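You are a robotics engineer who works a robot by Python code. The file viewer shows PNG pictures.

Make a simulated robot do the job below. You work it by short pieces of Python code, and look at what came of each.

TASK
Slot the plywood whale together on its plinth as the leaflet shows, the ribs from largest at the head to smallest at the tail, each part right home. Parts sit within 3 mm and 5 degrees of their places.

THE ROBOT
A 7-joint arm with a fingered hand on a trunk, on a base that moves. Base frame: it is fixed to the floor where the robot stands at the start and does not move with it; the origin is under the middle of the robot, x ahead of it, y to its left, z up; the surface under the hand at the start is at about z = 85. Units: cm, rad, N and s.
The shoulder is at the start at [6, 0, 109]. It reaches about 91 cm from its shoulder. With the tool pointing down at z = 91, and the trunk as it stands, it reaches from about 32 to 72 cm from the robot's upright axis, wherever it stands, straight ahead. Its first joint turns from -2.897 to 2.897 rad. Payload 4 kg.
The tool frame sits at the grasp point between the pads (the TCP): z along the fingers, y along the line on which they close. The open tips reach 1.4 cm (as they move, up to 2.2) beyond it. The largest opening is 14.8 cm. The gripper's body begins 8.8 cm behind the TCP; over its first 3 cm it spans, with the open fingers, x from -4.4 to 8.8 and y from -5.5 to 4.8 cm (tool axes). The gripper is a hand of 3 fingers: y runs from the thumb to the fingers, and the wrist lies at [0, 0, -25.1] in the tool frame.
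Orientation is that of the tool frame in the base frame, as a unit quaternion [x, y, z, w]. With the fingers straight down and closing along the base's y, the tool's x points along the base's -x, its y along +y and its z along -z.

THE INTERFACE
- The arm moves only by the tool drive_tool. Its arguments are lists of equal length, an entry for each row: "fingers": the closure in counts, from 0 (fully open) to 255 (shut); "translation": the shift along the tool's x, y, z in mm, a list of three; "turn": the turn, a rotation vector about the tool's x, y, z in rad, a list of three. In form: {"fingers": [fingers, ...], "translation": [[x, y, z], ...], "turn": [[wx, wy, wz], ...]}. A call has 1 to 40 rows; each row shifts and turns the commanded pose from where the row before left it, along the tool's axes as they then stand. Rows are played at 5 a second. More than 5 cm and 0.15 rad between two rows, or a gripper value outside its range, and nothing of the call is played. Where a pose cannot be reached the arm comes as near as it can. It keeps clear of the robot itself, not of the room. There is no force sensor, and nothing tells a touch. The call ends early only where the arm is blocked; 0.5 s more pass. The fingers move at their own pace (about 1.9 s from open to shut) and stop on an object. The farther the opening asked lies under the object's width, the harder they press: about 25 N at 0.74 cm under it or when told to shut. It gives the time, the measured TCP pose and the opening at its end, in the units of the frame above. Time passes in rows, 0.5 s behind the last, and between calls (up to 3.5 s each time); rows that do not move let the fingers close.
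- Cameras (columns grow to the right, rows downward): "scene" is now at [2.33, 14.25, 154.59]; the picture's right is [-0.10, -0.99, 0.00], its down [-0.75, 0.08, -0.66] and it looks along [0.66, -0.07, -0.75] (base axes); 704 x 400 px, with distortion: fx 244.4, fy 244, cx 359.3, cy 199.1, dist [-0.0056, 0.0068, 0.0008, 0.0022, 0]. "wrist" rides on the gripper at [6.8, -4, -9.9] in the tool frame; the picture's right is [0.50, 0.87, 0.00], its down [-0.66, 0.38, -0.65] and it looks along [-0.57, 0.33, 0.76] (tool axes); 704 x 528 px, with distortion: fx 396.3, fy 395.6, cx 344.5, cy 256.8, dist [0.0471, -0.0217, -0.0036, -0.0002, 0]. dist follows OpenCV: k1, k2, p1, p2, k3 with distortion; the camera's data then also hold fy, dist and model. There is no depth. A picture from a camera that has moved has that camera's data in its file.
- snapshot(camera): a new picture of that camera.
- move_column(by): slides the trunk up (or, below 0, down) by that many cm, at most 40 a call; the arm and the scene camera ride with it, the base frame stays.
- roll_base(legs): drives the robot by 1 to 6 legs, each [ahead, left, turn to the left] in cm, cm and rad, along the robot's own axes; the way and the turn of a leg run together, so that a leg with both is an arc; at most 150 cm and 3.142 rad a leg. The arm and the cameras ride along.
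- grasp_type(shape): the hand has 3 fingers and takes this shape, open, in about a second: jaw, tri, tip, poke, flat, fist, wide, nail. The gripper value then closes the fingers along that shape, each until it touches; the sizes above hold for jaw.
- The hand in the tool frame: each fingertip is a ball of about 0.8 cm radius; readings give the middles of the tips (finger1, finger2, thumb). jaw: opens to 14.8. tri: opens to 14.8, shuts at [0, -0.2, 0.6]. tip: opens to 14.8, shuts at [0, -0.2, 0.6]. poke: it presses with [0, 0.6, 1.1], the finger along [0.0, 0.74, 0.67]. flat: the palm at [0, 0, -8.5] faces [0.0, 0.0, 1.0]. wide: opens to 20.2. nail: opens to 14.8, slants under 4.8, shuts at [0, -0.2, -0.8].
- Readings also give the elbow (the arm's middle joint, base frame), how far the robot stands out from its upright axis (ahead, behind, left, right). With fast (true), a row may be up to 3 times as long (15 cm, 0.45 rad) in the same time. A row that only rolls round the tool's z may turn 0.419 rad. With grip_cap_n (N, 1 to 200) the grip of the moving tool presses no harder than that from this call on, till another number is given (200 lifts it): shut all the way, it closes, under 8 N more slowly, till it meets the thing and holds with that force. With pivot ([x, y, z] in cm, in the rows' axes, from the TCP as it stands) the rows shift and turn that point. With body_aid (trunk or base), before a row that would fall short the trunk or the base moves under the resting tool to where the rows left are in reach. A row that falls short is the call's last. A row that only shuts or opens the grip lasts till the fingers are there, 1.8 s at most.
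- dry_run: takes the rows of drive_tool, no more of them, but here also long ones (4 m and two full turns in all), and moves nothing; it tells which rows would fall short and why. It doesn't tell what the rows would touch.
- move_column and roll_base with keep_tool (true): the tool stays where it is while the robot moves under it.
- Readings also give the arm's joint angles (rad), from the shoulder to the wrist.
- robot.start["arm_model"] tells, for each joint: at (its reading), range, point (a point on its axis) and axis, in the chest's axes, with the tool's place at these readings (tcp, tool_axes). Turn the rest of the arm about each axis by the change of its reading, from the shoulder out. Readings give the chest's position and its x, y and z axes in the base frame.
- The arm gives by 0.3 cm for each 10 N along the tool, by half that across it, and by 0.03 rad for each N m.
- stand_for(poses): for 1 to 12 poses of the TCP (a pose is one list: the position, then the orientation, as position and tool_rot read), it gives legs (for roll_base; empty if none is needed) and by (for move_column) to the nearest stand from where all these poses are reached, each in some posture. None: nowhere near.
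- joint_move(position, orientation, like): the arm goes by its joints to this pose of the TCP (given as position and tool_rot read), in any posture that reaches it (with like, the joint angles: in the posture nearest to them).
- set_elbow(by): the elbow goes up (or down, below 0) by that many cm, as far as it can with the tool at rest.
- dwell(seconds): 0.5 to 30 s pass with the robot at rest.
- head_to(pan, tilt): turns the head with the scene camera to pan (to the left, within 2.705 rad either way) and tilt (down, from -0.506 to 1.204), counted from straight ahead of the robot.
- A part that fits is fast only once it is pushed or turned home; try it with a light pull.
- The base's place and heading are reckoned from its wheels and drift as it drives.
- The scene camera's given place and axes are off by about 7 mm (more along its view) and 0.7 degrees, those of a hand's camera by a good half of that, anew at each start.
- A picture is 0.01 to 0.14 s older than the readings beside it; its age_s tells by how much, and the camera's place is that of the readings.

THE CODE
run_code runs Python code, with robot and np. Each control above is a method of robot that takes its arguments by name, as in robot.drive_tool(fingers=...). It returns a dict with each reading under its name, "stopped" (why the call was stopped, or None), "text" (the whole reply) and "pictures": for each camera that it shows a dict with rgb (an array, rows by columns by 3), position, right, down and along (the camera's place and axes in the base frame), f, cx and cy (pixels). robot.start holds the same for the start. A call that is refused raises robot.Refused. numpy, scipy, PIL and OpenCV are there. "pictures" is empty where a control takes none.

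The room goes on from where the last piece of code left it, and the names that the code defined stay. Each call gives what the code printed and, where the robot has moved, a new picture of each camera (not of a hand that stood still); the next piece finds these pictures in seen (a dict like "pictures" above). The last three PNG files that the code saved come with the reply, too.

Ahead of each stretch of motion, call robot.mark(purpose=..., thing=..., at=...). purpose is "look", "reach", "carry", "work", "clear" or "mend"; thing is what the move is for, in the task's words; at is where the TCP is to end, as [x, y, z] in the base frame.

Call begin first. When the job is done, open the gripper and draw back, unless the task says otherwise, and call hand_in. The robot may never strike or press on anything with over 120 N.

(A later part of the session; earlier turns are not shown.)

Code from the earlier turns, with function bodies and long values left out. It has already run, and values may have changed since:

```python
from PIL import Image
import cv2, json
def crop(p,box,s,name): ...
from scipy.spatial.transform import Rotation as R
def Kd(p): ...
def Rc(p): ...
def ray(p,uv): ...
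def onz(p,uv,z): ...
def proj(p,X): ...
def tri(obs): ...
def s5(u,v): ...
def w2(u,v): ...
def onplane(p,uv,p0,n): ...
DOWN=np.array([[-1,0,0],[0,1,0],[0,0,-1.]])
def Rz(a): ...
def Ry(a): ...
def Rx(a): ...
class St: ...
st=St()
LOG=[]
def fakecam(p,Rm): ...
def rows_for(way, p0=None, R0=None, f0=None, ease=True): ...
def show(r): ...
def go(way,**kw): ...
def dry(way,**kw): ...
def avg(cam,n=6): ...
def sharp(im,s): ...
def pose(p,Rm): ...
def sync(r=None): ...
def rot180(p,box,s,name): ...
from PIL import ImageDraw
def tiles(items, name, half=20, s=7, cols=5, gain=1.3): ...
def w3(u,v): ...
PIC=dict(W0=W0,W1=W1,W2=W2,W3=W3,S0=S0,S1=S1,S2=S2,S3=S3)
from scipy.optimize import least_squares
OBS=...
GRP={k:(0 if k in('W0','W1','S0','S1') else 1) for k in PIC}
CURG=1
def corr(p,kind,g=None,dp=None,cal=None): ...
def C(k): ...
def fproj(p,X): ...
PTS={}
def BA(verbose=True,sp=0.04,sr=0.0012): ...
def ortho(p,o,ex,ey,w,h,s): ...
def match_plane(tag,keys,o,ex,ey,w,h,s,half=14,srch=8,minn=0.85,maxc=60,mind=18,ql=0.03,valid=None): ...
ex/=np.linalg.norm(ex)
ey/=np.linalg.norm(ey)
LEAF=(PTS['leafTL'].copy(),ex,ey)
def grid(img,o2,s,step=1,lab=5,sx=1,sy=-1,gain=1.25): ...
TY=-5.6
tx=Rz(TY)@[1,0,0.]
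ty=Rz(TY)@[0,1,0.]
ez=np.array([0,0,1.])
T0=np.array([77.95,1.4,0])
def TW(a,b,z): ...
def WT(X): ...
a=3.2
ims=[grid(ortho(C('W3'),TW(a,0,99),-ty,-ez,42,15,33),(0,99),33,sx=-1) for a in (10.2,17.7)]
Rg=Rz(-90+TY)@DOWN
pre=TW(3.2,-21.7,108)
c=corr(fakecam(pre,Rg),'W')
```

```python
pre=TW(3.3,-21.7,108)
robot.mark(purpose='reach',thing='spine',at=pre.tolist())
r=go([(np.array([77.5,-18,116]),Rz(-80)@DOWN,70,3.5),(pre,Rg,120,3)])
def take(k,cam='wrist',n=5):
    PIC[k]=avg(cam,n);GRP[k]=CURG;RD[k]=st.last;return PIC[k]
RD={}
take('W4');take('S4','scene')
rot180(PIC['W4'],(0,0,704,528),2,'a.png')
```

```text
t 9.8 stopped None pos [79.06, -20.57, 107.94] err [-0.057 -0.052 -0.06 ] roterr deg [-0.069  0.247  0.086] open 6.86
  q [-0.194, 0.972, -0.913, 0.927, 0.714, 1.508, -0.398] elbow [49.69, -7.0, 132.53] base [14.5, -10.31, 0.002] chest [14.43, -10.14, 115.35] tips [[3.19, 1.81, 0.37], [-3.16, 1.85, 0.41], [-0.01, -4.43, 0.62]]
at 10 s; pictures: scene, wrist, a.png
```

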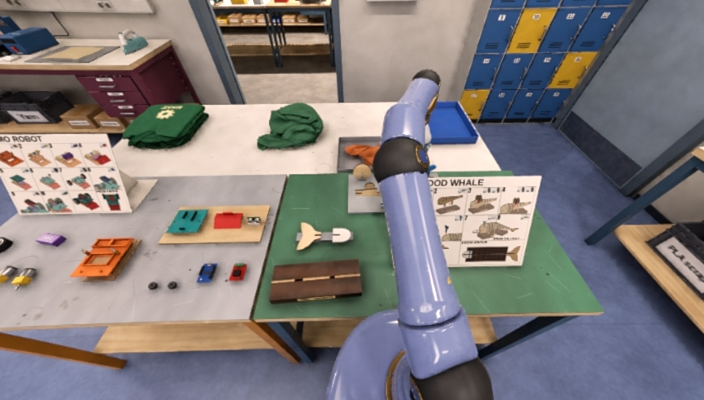

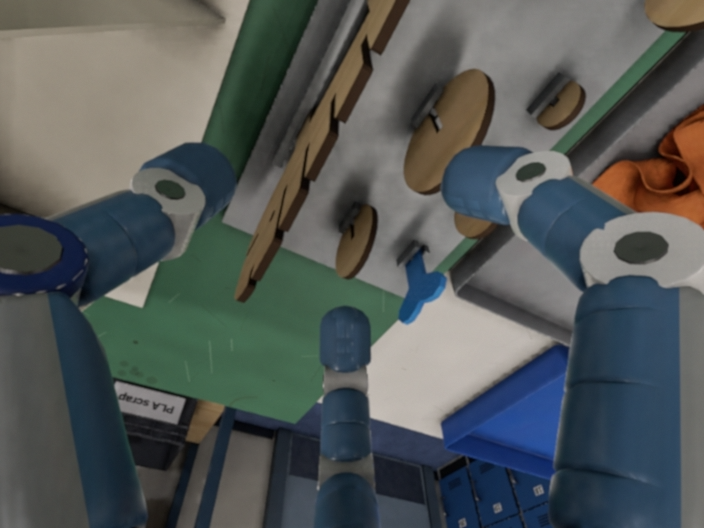

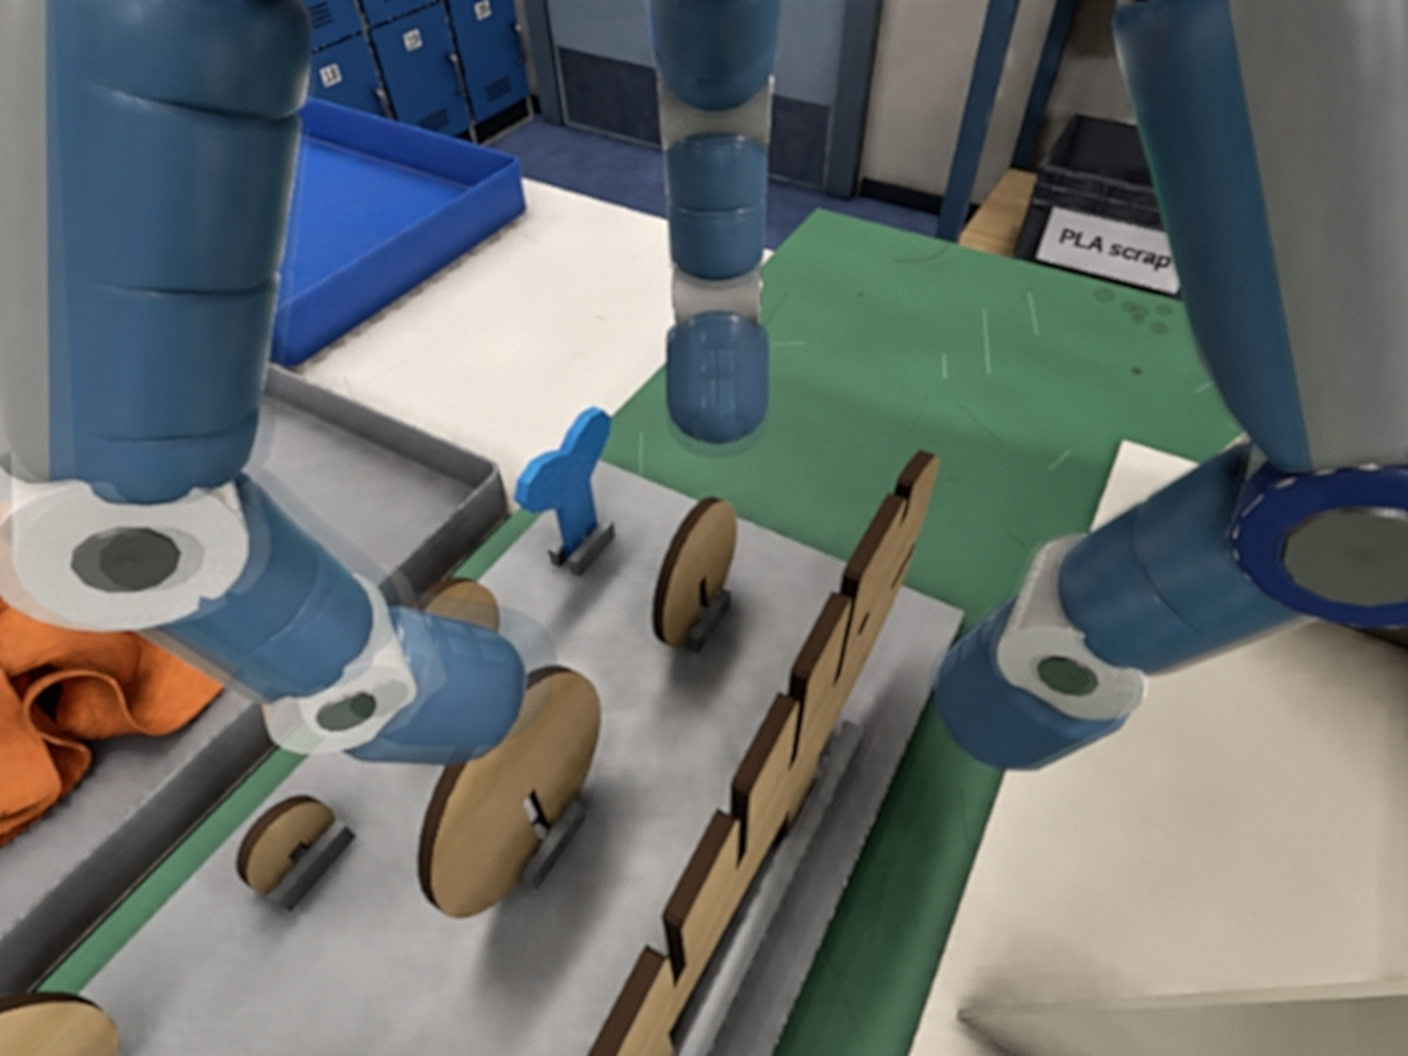

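```python
s=robot.snapshot(camera='wrist');print(s['text'])
take('W4')
def w4(u,v): return (704-(u+.5)/2-.5,528-(v+.5)/2-.5)
# spine tooth corners (top edge; near face) - guesses for checking
cand={'s3a':w4(736,818),'s3b':w4(744,792),'s2a':w4(797,702),'s1a':w4(851,598),'s4a':w4(667,958),'s4b':w4(680,925),'trayNR':w4(964,610),'rib1slot':w4(533,791),'rib6slot':w4(303,845),'rib3slot':w4(704,578)}
for n,uv in cand.items():
    X=onplane(C('W4'),[uv],TW(2.75,0,0),tx)[0]; print(n,WT(X))
im=Image.fromarray(PIC['W4']['rgb']).crop((220,0,420,310));sharp(im,4.5).save('a.png')
im=Image.fromarray(PIC['W3']['rgb']).crop((115,110,400,230));sharp(im,5).save('b.png')
```

```text
taken
s3a [  2.75  -21.753  97.79 ]
s3b [  2.75  -22.144  98.604]
s2a [  2.75  -25.195  98.388]
s1a [  2.75  -28.644  99.154]
s4a [  2.75  -18.359  96.672]
s4b [  2.75  -19.     97.319]
trayNR [   2.75  -105.563    4.994]
rib1slot [  2.75  -16.829 109.529]
rib6slot [  2.75  -15.048 112.276]
rib3slot [  2.75  -20.504 109.226]
at 10 s; pictures: a.png, b.png
```

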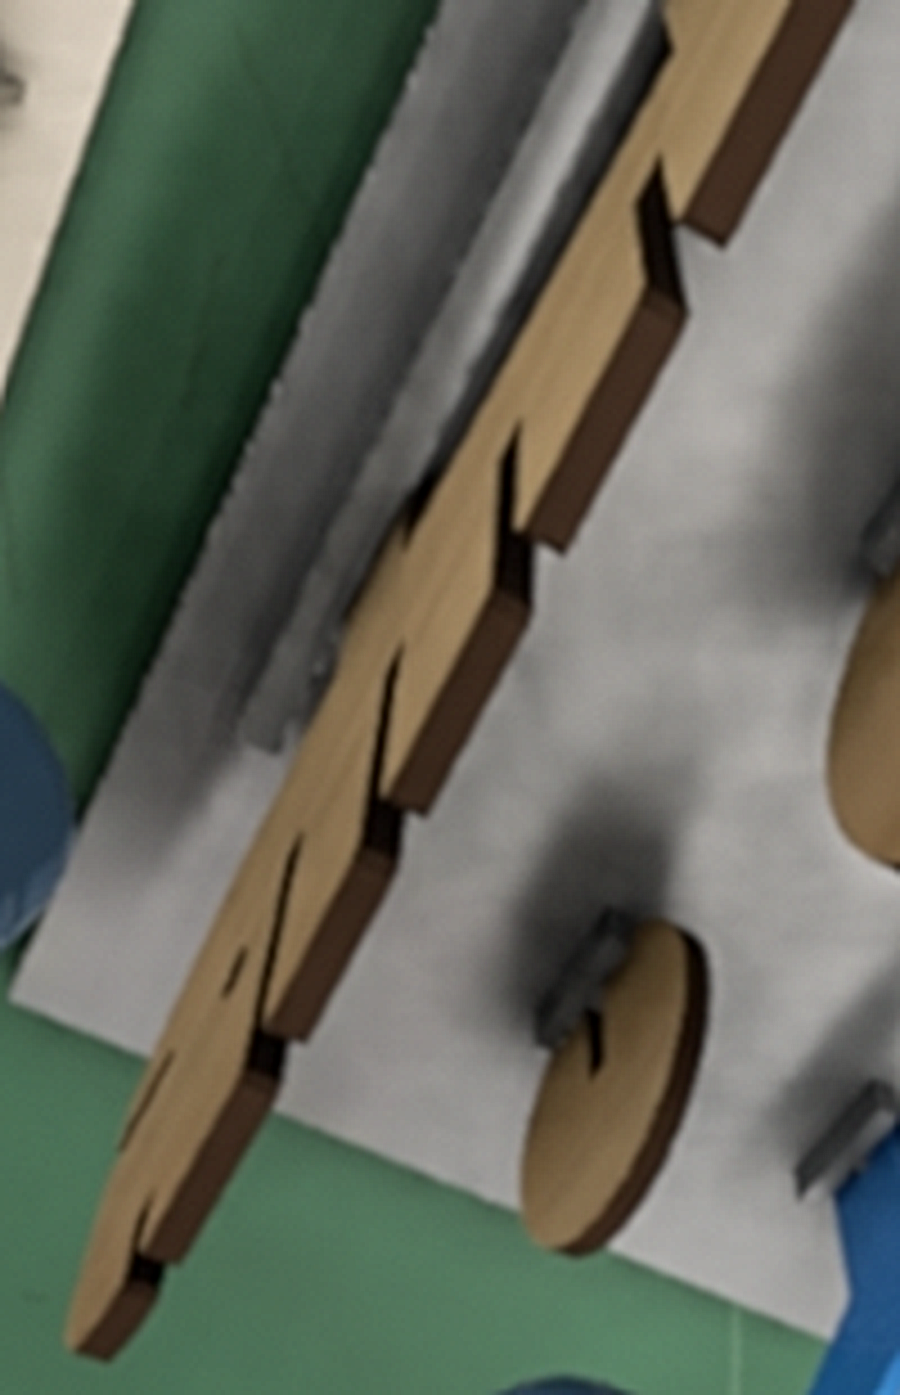

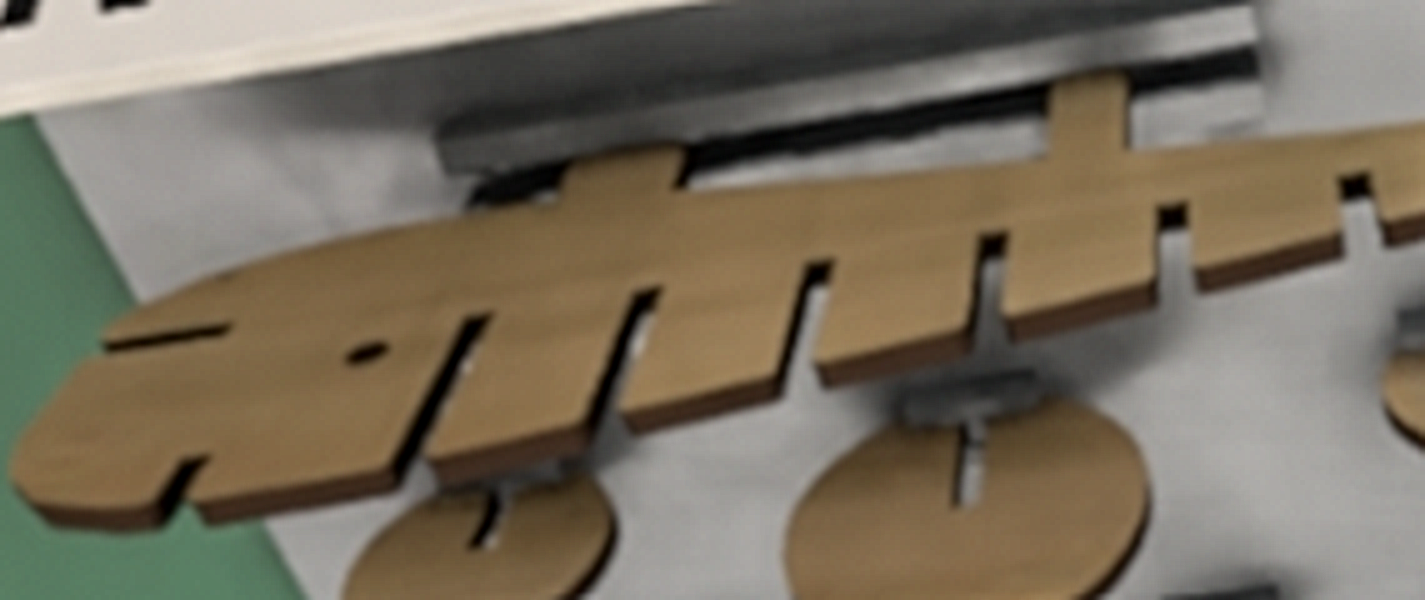

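```python
def cv_(o,s): return lambda u,v:(o[0]+(u+.5)/s-.5,o[1]+(v+.5)/s-.5)
A4=cv_((220,0),4.5);A3=cv_((115,110),5)
for n,a,b in [('s4tn',(686,222),(1007,319)),('s4tf',(724,246),(1013,343)),('s4hn',(649,289),(968,329)),('s4hf',(686,316),(972,351)),
 ('s3tn',(526,531),(817,365)),('s3tf',(563,554),(826,389)),('s3hn',(496,589),(775,375)),('s3hf',(530,607),(780,396)),
 ('s2tn',(391,801),(621,413)),('s2tf',(425,816),(634,436)),('s1tn',(270,1032),(427,459)),('s1tf',(302,1043),(441,482)),('s1hn',(246,1070),(390,469)),('s1hf',(276,1079),(399,489)),
 ('s0tn',(148,1254),(192,503)),('s0tf',(178,1264),(208,525)),('eye',(234,973),(367,353))]:
    OBS['sp_'+n]={'W4':A4(*a),'W3':A3(*b)}
OBS['sp_tail']={'W3':w3(414,620),'W0':w2(470,822),'S2':(361.4,192.7),'S1':(382.7,153.2)}
match_plane('t2',['W4','W3'],[104,5,85.0],[0,-1,0],[-1,0,0],70,40,8,minn=0.8,ql=0.0002,half=12,srch=6,valid=lambda X:(72<X[0]<96 and -62<X[1]<-43))
BA()
for n in PTS:
    if n[:2] in('sp','tr','t2'): print(n,WT(PTS[n]))
```

```text
t2 0 {'W4': 0, 'W3': 0}
W rot deg [0.35  0.176 0.26 ] +- [0.124 0.177 0.134] t [-0.075 -0.364 -0.338] +- [0.119 0.182 0.176]
S [0.774 0.259 0.573] [0.79  0.282 1.187] G {0: array([-0.059,  0.019,  0.001])}
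S1 21 rms 0.27 max 1.08 tb_15 [-0.029 -0.013  0.006] [-0.003  0.005  0.001]
S2 24 rms 0.33 max 1.11 tb_11 [ 0.04   0.014 -0.003] [ 0.005 -0.005  0.003]
S3 1 rms 0.02 max 0.03 leafTR [-0.003  0.002  0.003] [ 0.     0.001 -0.   ]
W0 42 rms 0.20 max 1.24 tb_8 [-0.014  0.037  0.062] [0.028 0.007 0.01 ]
W1 76 rms 0.09 max 0.47 leafTL [ 0.046 -0.02  -0.065] [-0.032  0.001  0.01 ]
W2 44 rms 0.04 max 0.25 leafTR [-0.01   0.004  0.02 ] [ 0.009  0.005 -0.003]
W3 32 rms 0.16 max 0.53 sp_s3hf [-0.015 -0.04  -0.013] [-0.03  -0.015 -0.002]
W4 17 rms 0.10 max 0.36 sp_s1hf [0.005 0.025 0.003] [ 0.023 -0.002 -0.018]
trayNL [-0.261 -0.045 85.754]
trayFL [21.26   0.03  86.584]
trayFR [ 21.587 -39.654  86.631]
sp_s4tn [  2.62  -17.97   97.434]
sp_s4tf [  3.074 -17.952  97.489]
sp_s4hn [  2.584 -18.652  97.658]
sp_s4hf [  3.083 -18.701  97.546]
sp_s3tn [  2.626 -21.352  98.084]
sp_s3tf [  3.102 -21.344  98.134]
sp_s3hn [  2.638 -22.077  98.177]
sp_s3hf [  3.094 -22.105  98.1  ]
sp_s2tn [  2.718 -24.854  98.612]
sp_s2tf [  3.134 -24.746  98.759]
sp_s1tn [  2.718 -28.247  99.308]
sp_s1tf [  3.123 -28.116  99.435]
sp_s1hn [  2.66  -28.811  99.536]
sp_s1hf [  3.081 -28.825  99.469]
sp_s0tn [  2.765 -32.471  99.599]
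sp_s0tf [  3.182 -32.344  99.703]
sp_eye [  2.607 -30.559  95.152]
sp_tail [ 2.541 -5.434 93.795]
at 10 s; pictures: none, as the robot has not moved
```

```python
Rg=Rz(-90-5.2)@DOWN
g=TW(3.2,-21.7,96.7)
robot.mark(purpose='reach',thing='spine',at=g.tolist())
r=go([(g+[0,0,4],Rg,160,2.5),(g,Rg,175,1.5),(g,Rg,255,1),(g,Rg,255,1)])
take('W5')
```

```text
t 13.8 stopped None pos [78.95, -20.53, 96.68] err [-0.067 -0.021 -0.02 ] roterr deg [0.015 0.324 0.094] open 0.51
  q [-0.229, 1.077, -0.859, 1.11, 0.773, 1.265, -0.476] elbow [51.03, -5.27, 129.14] base [14.51, -10.31, 0.002] chest [14.43, -10.15, 115.29] tips [[0.53, 0.25, 0.38], [-0.74, 0.2, 0.29], [0.0, -0.82, 0.44]]
at 14 s; pictures: scene, wrist
```

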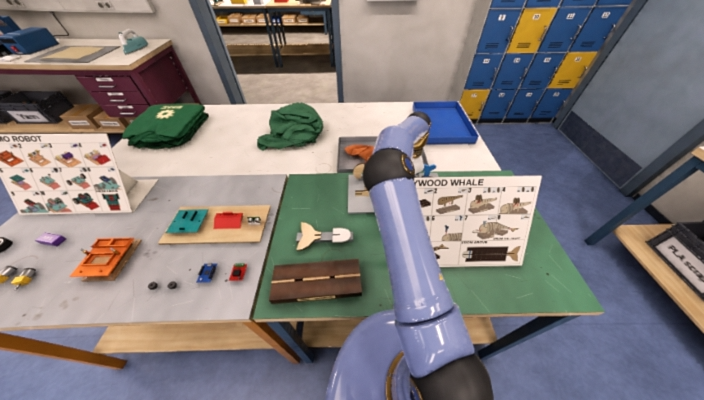

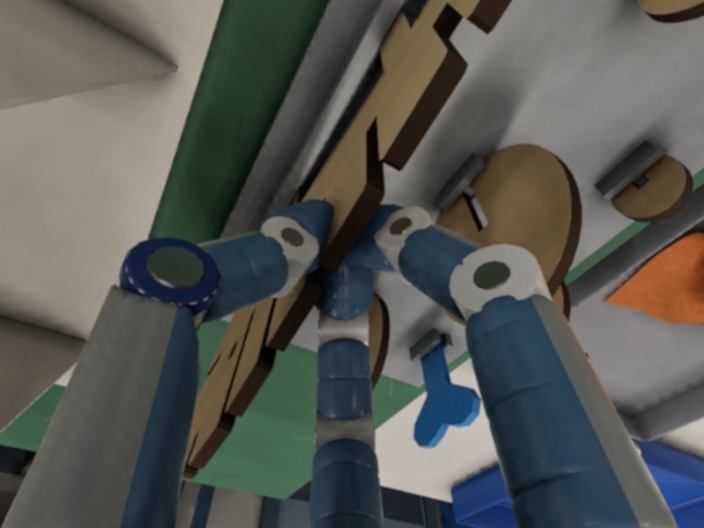

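```python
def overlay(k,pts,box,s,name,lines=None,rot=False,gain=1.25):
    p=C(k) if isinstance(k,str) else k
    im=sharp(Image.fromarray(p['rgb']).crop(box),s);d=ImageDraw.Draw(im)
    f=lambda X:(fproj(p,X)-box[:2]+.5)*s-.5
    if len(pts):
        for q in f(pts): d.ellipse([q[0]-2.5,q[1]-2.5,q[0]+2.5,q[1]+2.5],fill='red')
    for L in (lines or []):
        d.line([tuple(q) for q in f(L)],fill='#00ff00',width=1)
    if rot: im=im.rotate(180)
    if name: im.save(name)
    return im
def tpose(r): return np.array(r['position'],float),R.from_quat(r['tool_rot']).as_matrix()
p_,R_=tpose(r)
tips=p_+np.array(r['fingertips'])@R_.T
print(WT(tips))
overlay('W5',list(tips)+[PTS[n] for n in PTS if n[:2]=='sp'],(220,0,500,380),3.6,'a.png')
p_,R_=tpose(robot.start)
tips=p_+np.array(robot.start['fingertips'])@R_.T
overlay('W0',list(tips),(0,0,704,528),1.5,'b.png')
```

```text
[[  3.378 -21.196  96.298]
 [  3.34  -22.466  96.389]
 [  2.313 -21.735  96.245]]
at 14 s; pictures: a.png, b.png
```

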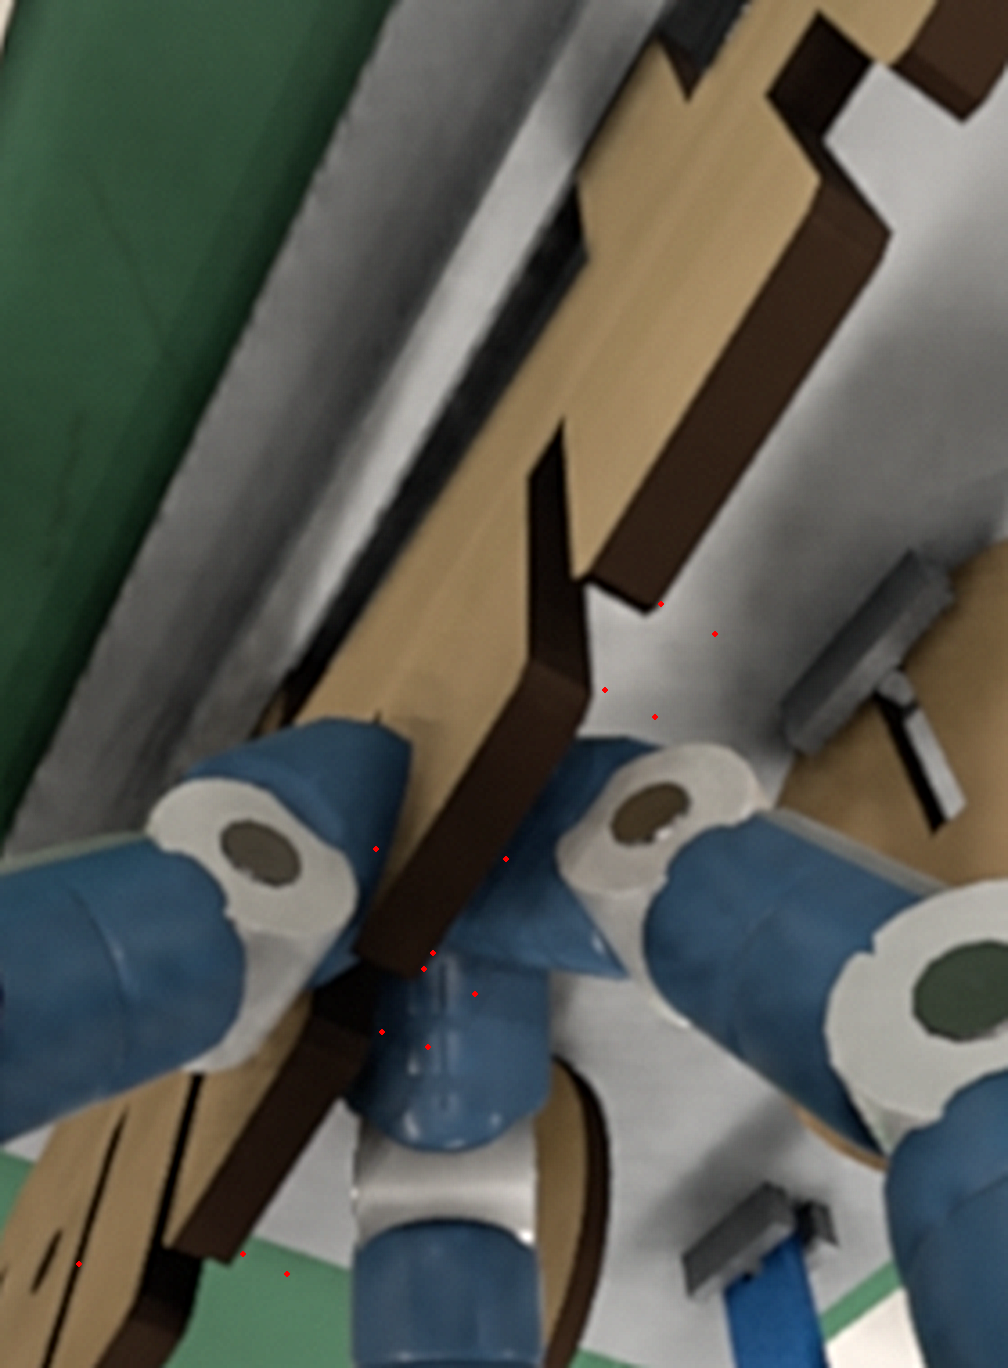

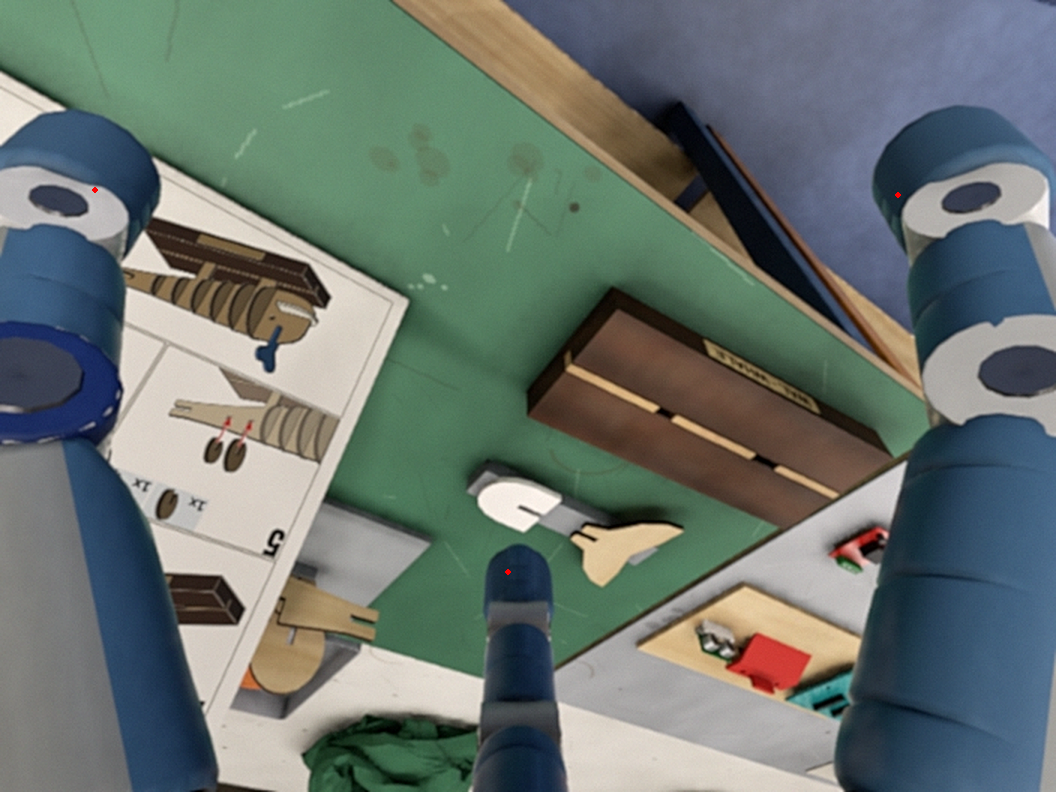

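```python
RD.update(W0=robot.start,W1=LOG[0],W3=LOG[1])
for k in('W0','W1','W3','W4','W5'):
    p_,R_=tpose(RD[k]);p=PIC[k];A=Rc(p)
    # tool frame from camera axes
    Rt=A.T@np.array([[.5,.866,0],[-.6547,.378,-.6547],[-.567,.3273,.756]])
    print(k,R_.T@(p['position']-p_),np.degrees(R.from_matrix(R_.T@Rt).as_rotvec()))
ims=[grid(ortho(C(k),TW(11.0,-14,98),-ty,-ez,14,13,33),(-14,98),33,sx=-1) for k in ('W3','W4','W5')]
ims2=[grid(ortho(C(k),TW(18.5,-9,98),-ty,-ez,14,13,33),(-9,98),33,sx=-1) for k in ('W3','W4','W5')]
ims3=[grid(ortho(C(k),TW(18.5,-26,98),-ty,-ez,14,13,33),(-26,98),33,sx=-1) for k in ('W3','W4','W5')]
Image.fromarray(np.vstack([np.hstack(ims),np.hstack(ims2),np.hstack(ims3)])).save('a.png')
```

```text
W0 [ 7.032 -3.854 -9.84 ] [ 0.004  0.017 -0.127]
W1 [ 6.852 -4.003 -9.912] [ 0.01   0.085 -0.115]
W3 [ 7.047 -3.707 -9.939] [ 0.003  0.044 -0.106]
W4 [ 6.791 -3.934 -9.965] [-0.111  0.186 -0.027]
W5 [ 6.806 -3.968 -9.979] [ 0.017  0.1   -0.153]
at 14 s; pictures: a.png
```

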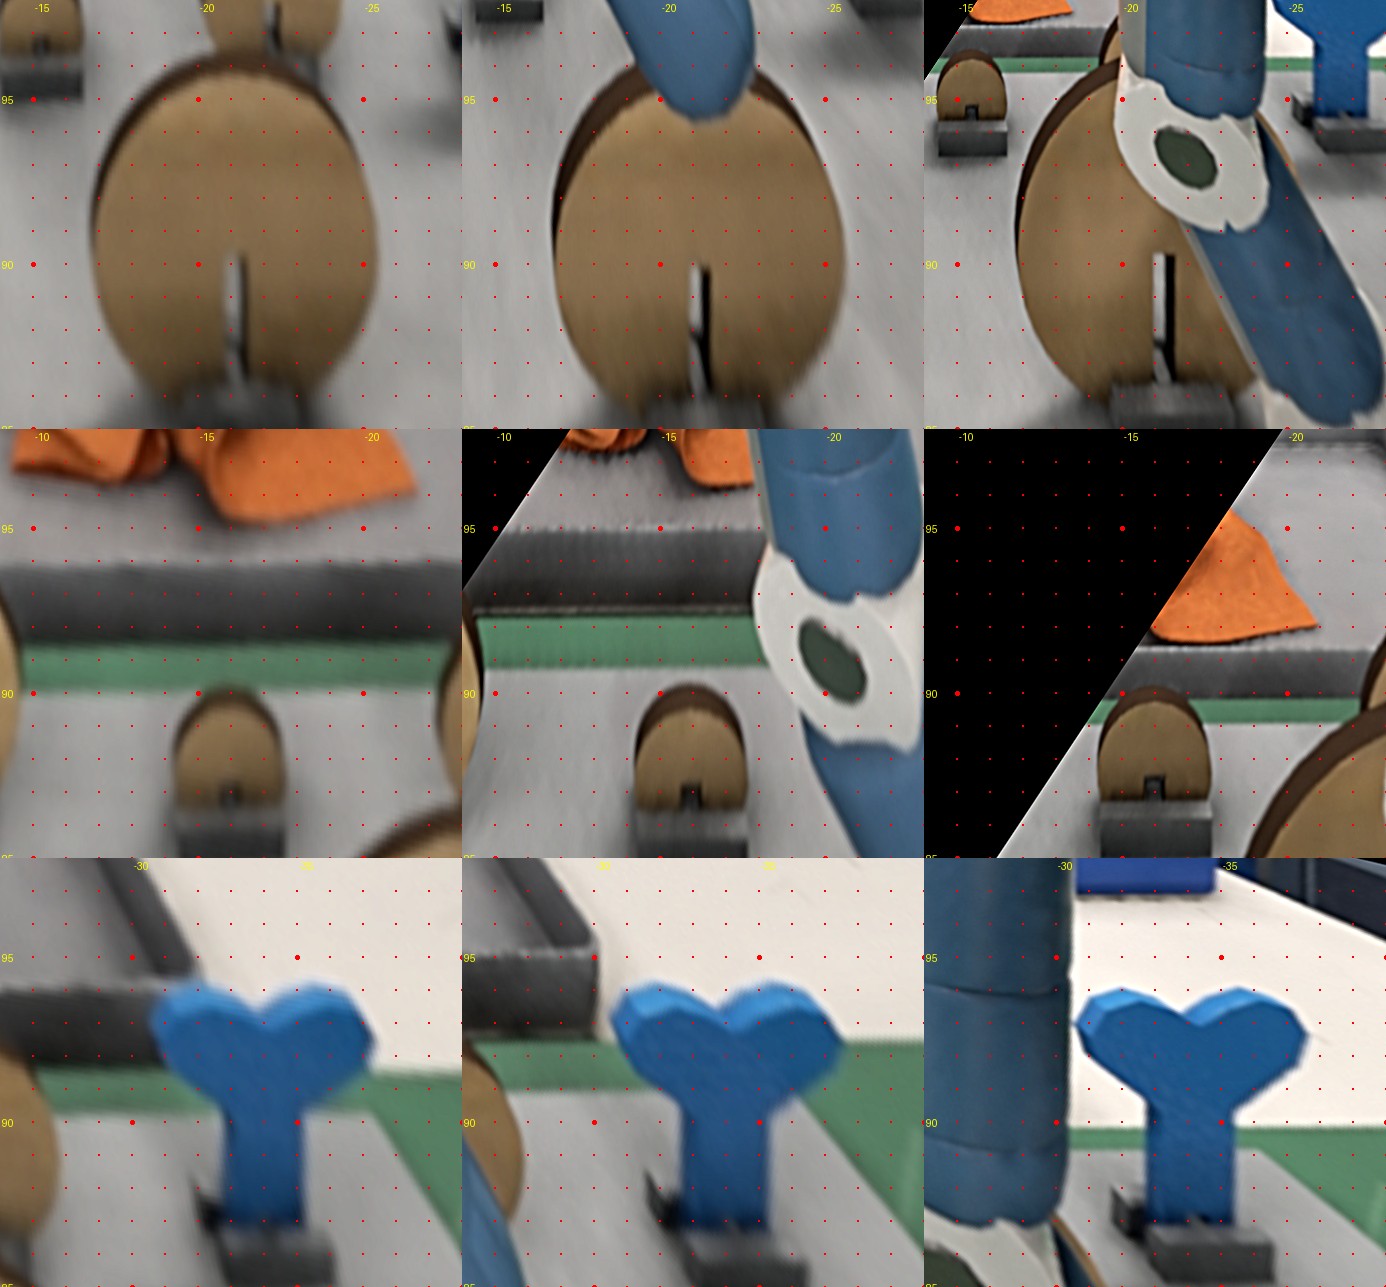

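```python
CAMP=np.array([6.82,-3.94,-9.93])
RCT=np.array([[.5,.866,0],[-.6547,.378,-.6547],[-.567,.3273,.756]]);U,_,Vt=np.linalg.svd(RCT);RCT=U@Vt
def toolof(p):
    A=Rc(p);U,_,Vt=np.linalg.svd(A);Rt=(U@Vt).T@RCT
    return np.array(p['position'])-Rt@CAMP,Rt
def pnp(cam,X,uv,c0,prior=None):
    X=np.array(X);uv=np.array(uv)
    def mv(x,X=X): return (X-c0)@R.from_rotvec(x[:3]).as_matrix().T+c0+x[3:]
    f=lambda x:np.r_[((fproj(cam,mv(x))-uv)/0.5).ravel(),x/(np.array(prior) if prior is not None else 1e3)]
    s=least_squares(f,np.zeros(6));sd=np.sqrt(np.diag(np.linalg.inv(s.jac.T@s.jac)))
    print('rot deg',np.degrees(s.x[:3]),'+-',np.degrees(sd[:3]),'t',s.x[3:],'+-',sd[3:],'rms',np.sqrt(((fproj(cam,mv(s.x))-uv)**2).mean()))
    return s.x,mv
A5=cv_((220,0),3.6)
ob={'s4tn':(590,580),'s4tf':(648,614),'s4hn':(530,660),'s4hf':(589,692),'s3tn':(358,948),'s3tf':(412,978),'s3hn':(313,1015),'s3hf':(368,1042),'s2tn':(172,1243),'s2tf':(228,1264),'eye':(46,1262)}
x,mv=pnp(C('W5'),[PTS['sp_'+n] for n in ob],[A5(*v) for v in ob.values()],TW(2.87,-21.7,96.2),prior=[.1,.1,.1,1,1,.2])
print(WT(mv(x,np.array([TW(2.87,-21.7,96.2),TW(2.87,-21.7,86)]))))
p_,R_=toolof(PIC['W5']);print(WT(p_+np.array(r['fingertips'])@R_.T))
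print(r['text'])
```

```text
rot deg [-0.385 -2.826  0.221] +- [0.19  0.384 0.1  ] t [-0.492 -0.018  0.072] +- [0.015 0.022 0.024] rms 0.9774277504337556
[[  2.382 -21.766  96.272]
 [  2.889 -21.784  86.084]]
[[  3.364 -21.18   96.336]
 [  3.329 -22.451  96.424]
 [  2.3   -21.722  96.281]]
t: 13.8
position: [78.95, -20.53, 96.68]
tool_rot: [0.738, 0.675, -0.002, -0.002]
opening: 0.51
shape: jaw
fingertips: [[0.53, 0.25, 0.38], [-0.74, 0.2, 0.29], [0.0, -0.82, 0.44]]
joint angles: [-0.229, 1.077, -0.859, 1.11, 0.773, 1.265, -0.476]
elbow: [51.03, -5.27, 129.14]
joints allow a turn about the tool's z of: [3.665, -3.142]
trunk travel left (down, up): [-58.7, 0.3]
robot x, y, heading: [14.51, -10.31, 0.002]
stands out: [69.9, 33.3, 32.8, 32.8]
chest position: [14.43, -10.15, 115.29]
chest axes: [[1.0, -0.0006, -0.0002], [0.0006, 1.0, 0.0], [0.0002, 0.0, 1.0]]
head pan, tilt: [-0.101, 0.846]
at 14 s; pictures: none, as the robot has not moved
```

```python
robot.mark(purpose='mend',thing='spine',at=(g+[0,0,-1.3]).tolist())
way=[(g+[0,0,-0.3],Rg,255,1),(g+[0,0,-0.55],Rg,247,1),(g+[0,0,-0.75],Rg,240,1),(g+[0,0,-0.95],Rg,233,1),(g+[0,0,-1.1],Rg,226,1),(g+[0,0,-1.2],Rg,219,1),(g+[0,0,-1.3],Rg,212,1)]
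r=go(way)
take('W6')
p_,R_=toolof(PIC['W6']);print(WT(p_),WT(p_+np.array(r['fingertips'])@R_.T))
overlay('W6',[PTS[n] for n in PTS if n[:2]=='sp'],(220,0,500,380),3.6,'a.png')
```

```text
t 15.7 stopped None pos [79.02, -20.64, 96.05] err [ 0.003 -0.131  0.65 ] roterr deg [0.5   0.302 0.418] open 2.69
  q [-0.213, 1.089, -0.846, 1.091, 0.775, 1.267, -0.476] elbow [51.51, -6.2, 128.67] base [14.52, -10.32, 0.002] chest [14.34, -10.15, 115.29] tips [[1.84, 0.97, 0.64], [-1.7, 0.97, 0.69], [0.03, -1.59, 0.32]]
[  3.371 -21.842  96.024] [[  4.312 -19.986  95.388]
 [  4.359 -23.526  95.318]
 [  1.779 -21.832  95.716]]
at 16 s; pictures: scene, wrist, a.png
```

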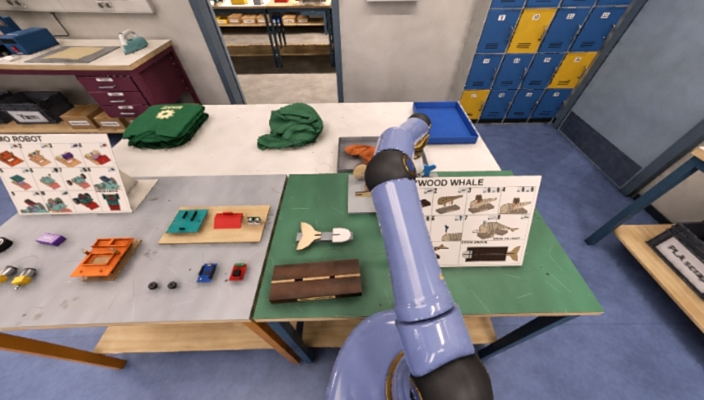

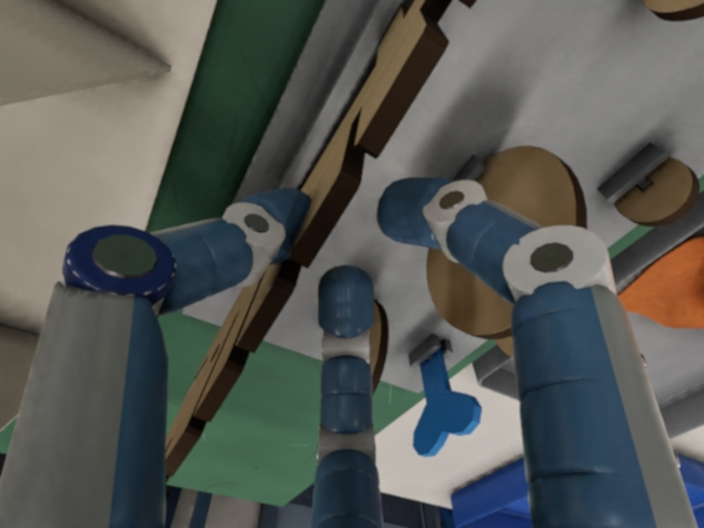

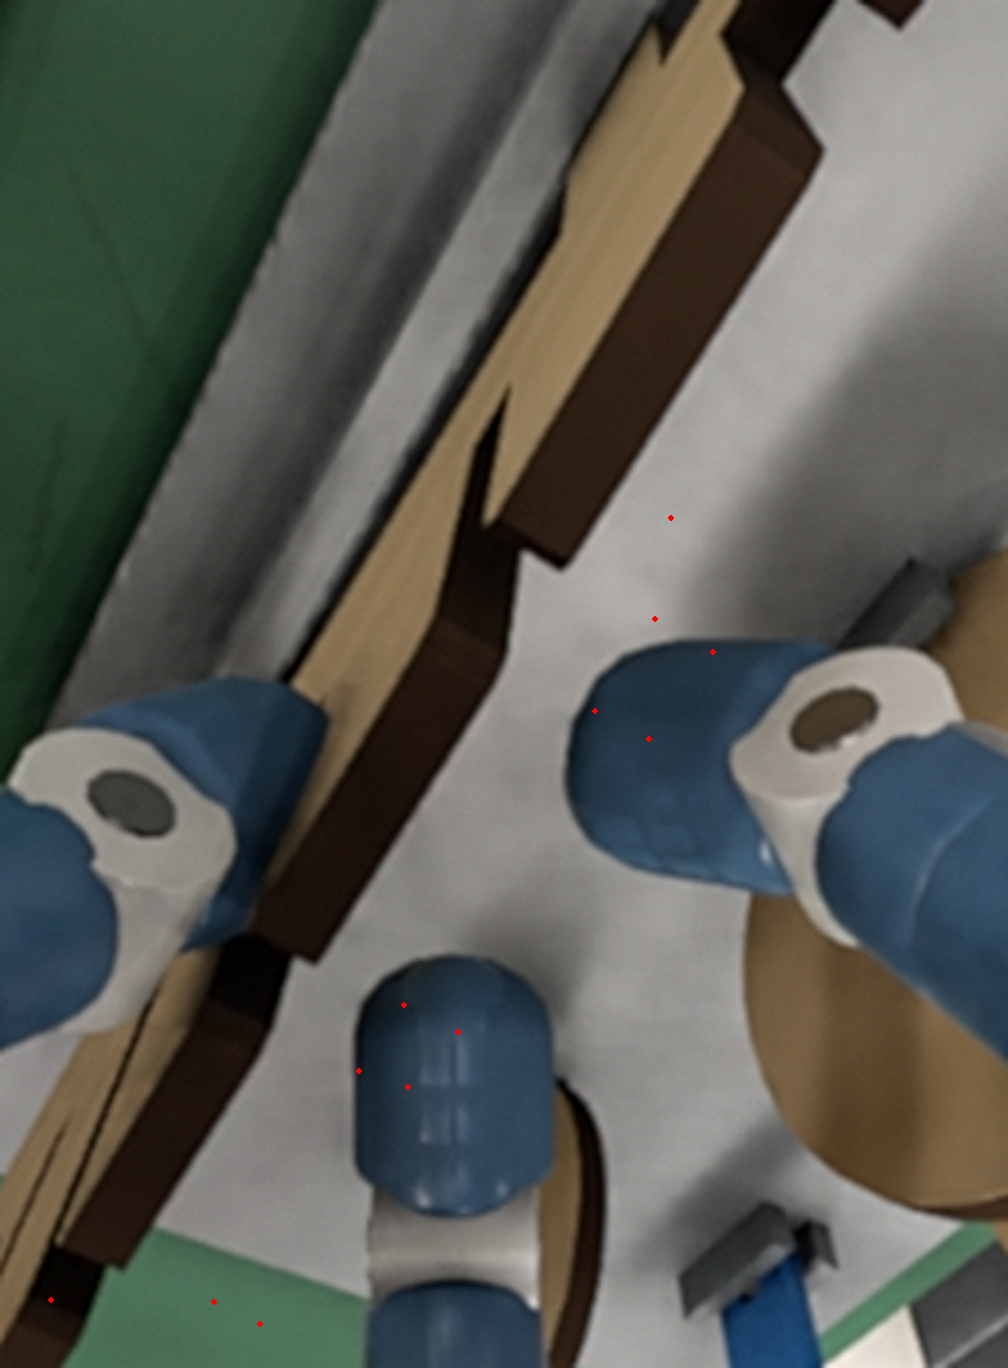

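```python
ob={'s4tn':(497,524),'s4tf':(563,570),'s4hn':(437,615),'s4hf':(503,651),'s3tn':(255,928),'s3tf':(315,965),'s3hn':(212,1001),'s3hf':(270,1028),'s2tn':(64,1247),'s2tf':(123,1269)}
x,mv=pnp(C('W6'),[PTS['sp_'+n] for n in ob],[A5(*v) for v in ob.values()],TW(2.87,-21.7,96.2),prior=[.1,.2,.1,2,1,.2])
print(WT(mv(x,np.array([TW(2.87,-21.7,95.7),TW(2.87,-21.7,86)]))))
```

```text
rot deg [-1.052 -5.897  0.028] +- [0.51  1.913 0.378] t [-1.063  0.076 -0.097] +- [0.065 0.038 0.032] rms 1.083232453141078
[[  1.857 -21.732  95.606]
 [  2.866 -21.812  85.959]]
at 16 s; pictures: none, as the robot has not moved
```

```python
g2=TW(3.68,-21.7,96.15)
robot.mark(purpose='mend',thing='spine',at=g2.tolist())
r=go([(TW(3.35,-21.7,95.9),Rg,226,1),(TW(3.55,-21.7,96.1),Rg,240,1),(g2,Rg,255,1),(g2,Rg,255,1)])
robot.mark(purpose='carry',thing='spine',at=(g2+[0,0,5]).tolist())
r=go([(g2+[0,0,1.6],Rg,255,0.8),(g2+[0,0,5],Rg,255,1.7)])
take('W7')
p_,R_=toolof(PIC['W7']);print(WT(p_),WT(p_+np.array(r['fingertips'])@R_.T))
overlay('W7',[PTS[n]+[0,0,5] for n in PTS if n[:2]=='sp'],(220,0,500,380),3.6,'a.png')
```

```text
t 17.0 stopped None pos [79.42, -20.7, 96.43] err [-0.075 -0.144  0.28 ] roterr deg [ 0.077 -0.085  0.094] open 0.01
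  q [-0.215, 1.087, -0.848, 1.084, 0.77, 1.267, -0.466] elbow [51.29, -6.3, 128.66] base [14.5, -10.31, 0.002] chest [14.35, -10.14, 115.29] tips [[0.69, 0.45, 0.79], [-0.7, 0.5, 0.75], [-0.02, -0.67, 0.58]]
t 18.3 stopped None pos [79.39, -20.63, 101.06] err [-0.105 -0.074 -0.09 ] roterr deg [ 0.077 -0.085  0.094] open 0.01
  q [-0.208, 1.026, -0.86, 1.037, 0.728, 1.351, -0.438] elbow [50.36, -6.81, 130.5] base [14.51, -10.31, 0.002] chest [14.37, -10.14, 115.15] tips [[0.56, 0.45, 0.62], [-0.45, 0.35, 0.52], [0.03, -0.5, 0.48]]
[  3.621 -21.686 101.15 ] [[  4.065 -21.12  100.531]
 [  3.976 -22.131 100.63 ]
 [  3.121 -21.66  100.671]]
at 18 s; pictures: scene, wrist, a.png
```

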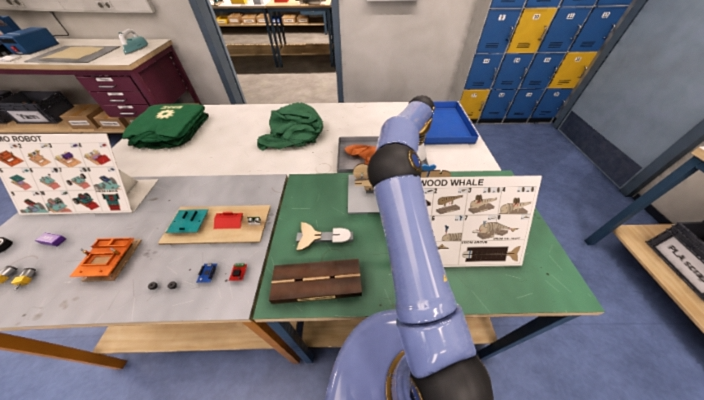

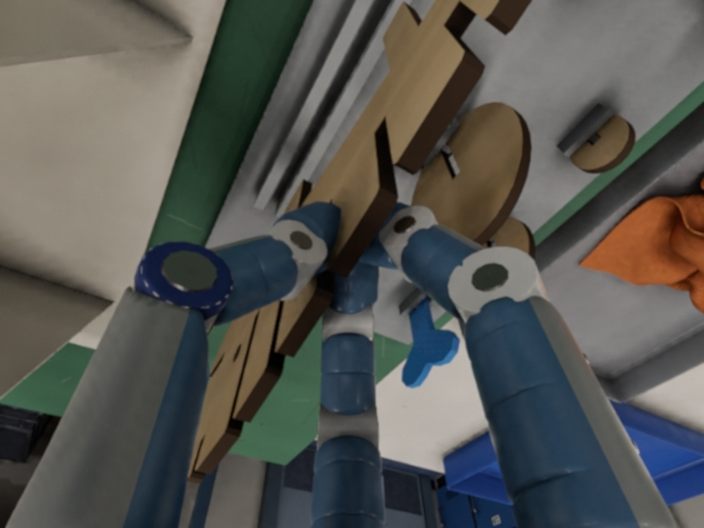

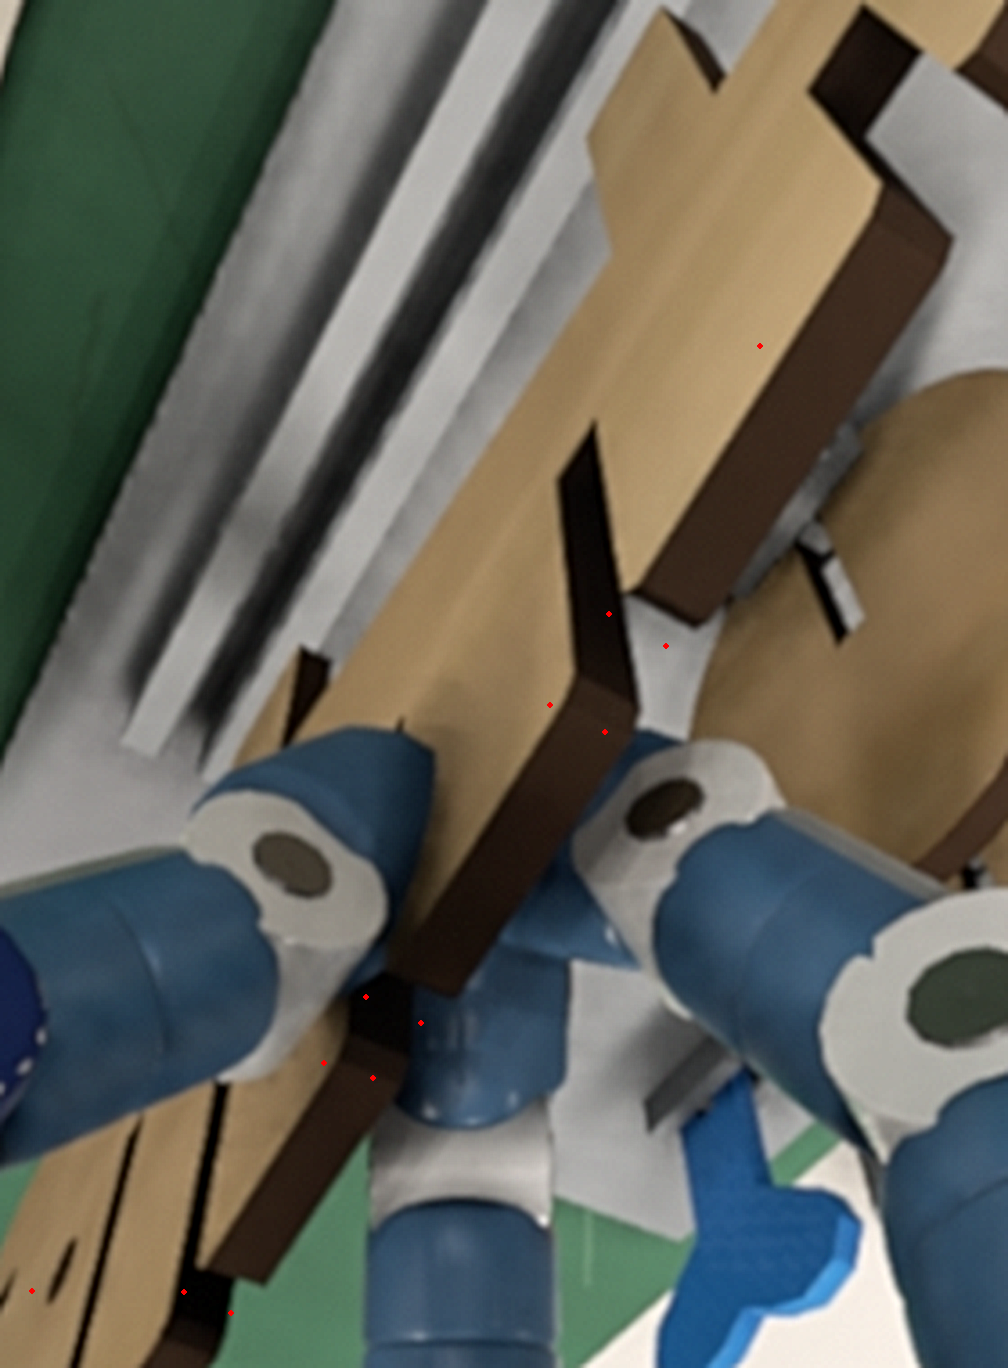

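```python
take('S7','scene')
for zt in (87.6,88.0):
    ims=[grid(ortho(C(k),[60,30,zt],[0,-1,0],[-1,0,0],32,17,20),(30,60),20,sx=-1) for k in ('W0','S7')]
    Image.fromarray(np.vstack(ims)).save('a.png' if zt<87.8 else 'b.png')
# spine outline on its own plane
near=np.array([PTS[n] for n in PTS if n[:2]=='sp' and n[-1]=='n']);far=np.array([PTS[n] for n in PTS if n[:2]=='sp' and n[-1]=='f'])
pn=np.polyfit(WT(near)[:,1],WT(near)[:,0],1);pf=np.polyfit(WT(far)[:,1],WT(far)[:,0],1);print(pn,pf,np.polyval(pn,-21.7),np.polyval(pf,-21.7))
sl=(pn[0]+pf[0])/2
se=-(ty+sl*tx);se/=np.linalg.norm(se);sn=np.cross(ez,se);print(se,sn)
SO=TW(2.87,-21.7,94.0)
ims=[grid(ortho(C(k),SO-0.225*sn-20*se+7*ez,se,-ez,37,16,38),(-20,7),38) for k in ('W3','W4')]
Image.fromarray(np.vstack(ims)).save('c.png')
```

```text
[-0.01   2.415] [-0.005  2.985] 2.6390453137669647 3.0958760431764607
[-0.09  -0.996 -0.   ] [ 0.996 -0.09   0.   ]
at 18 s; pictures: a.png, b.png, c.png
```

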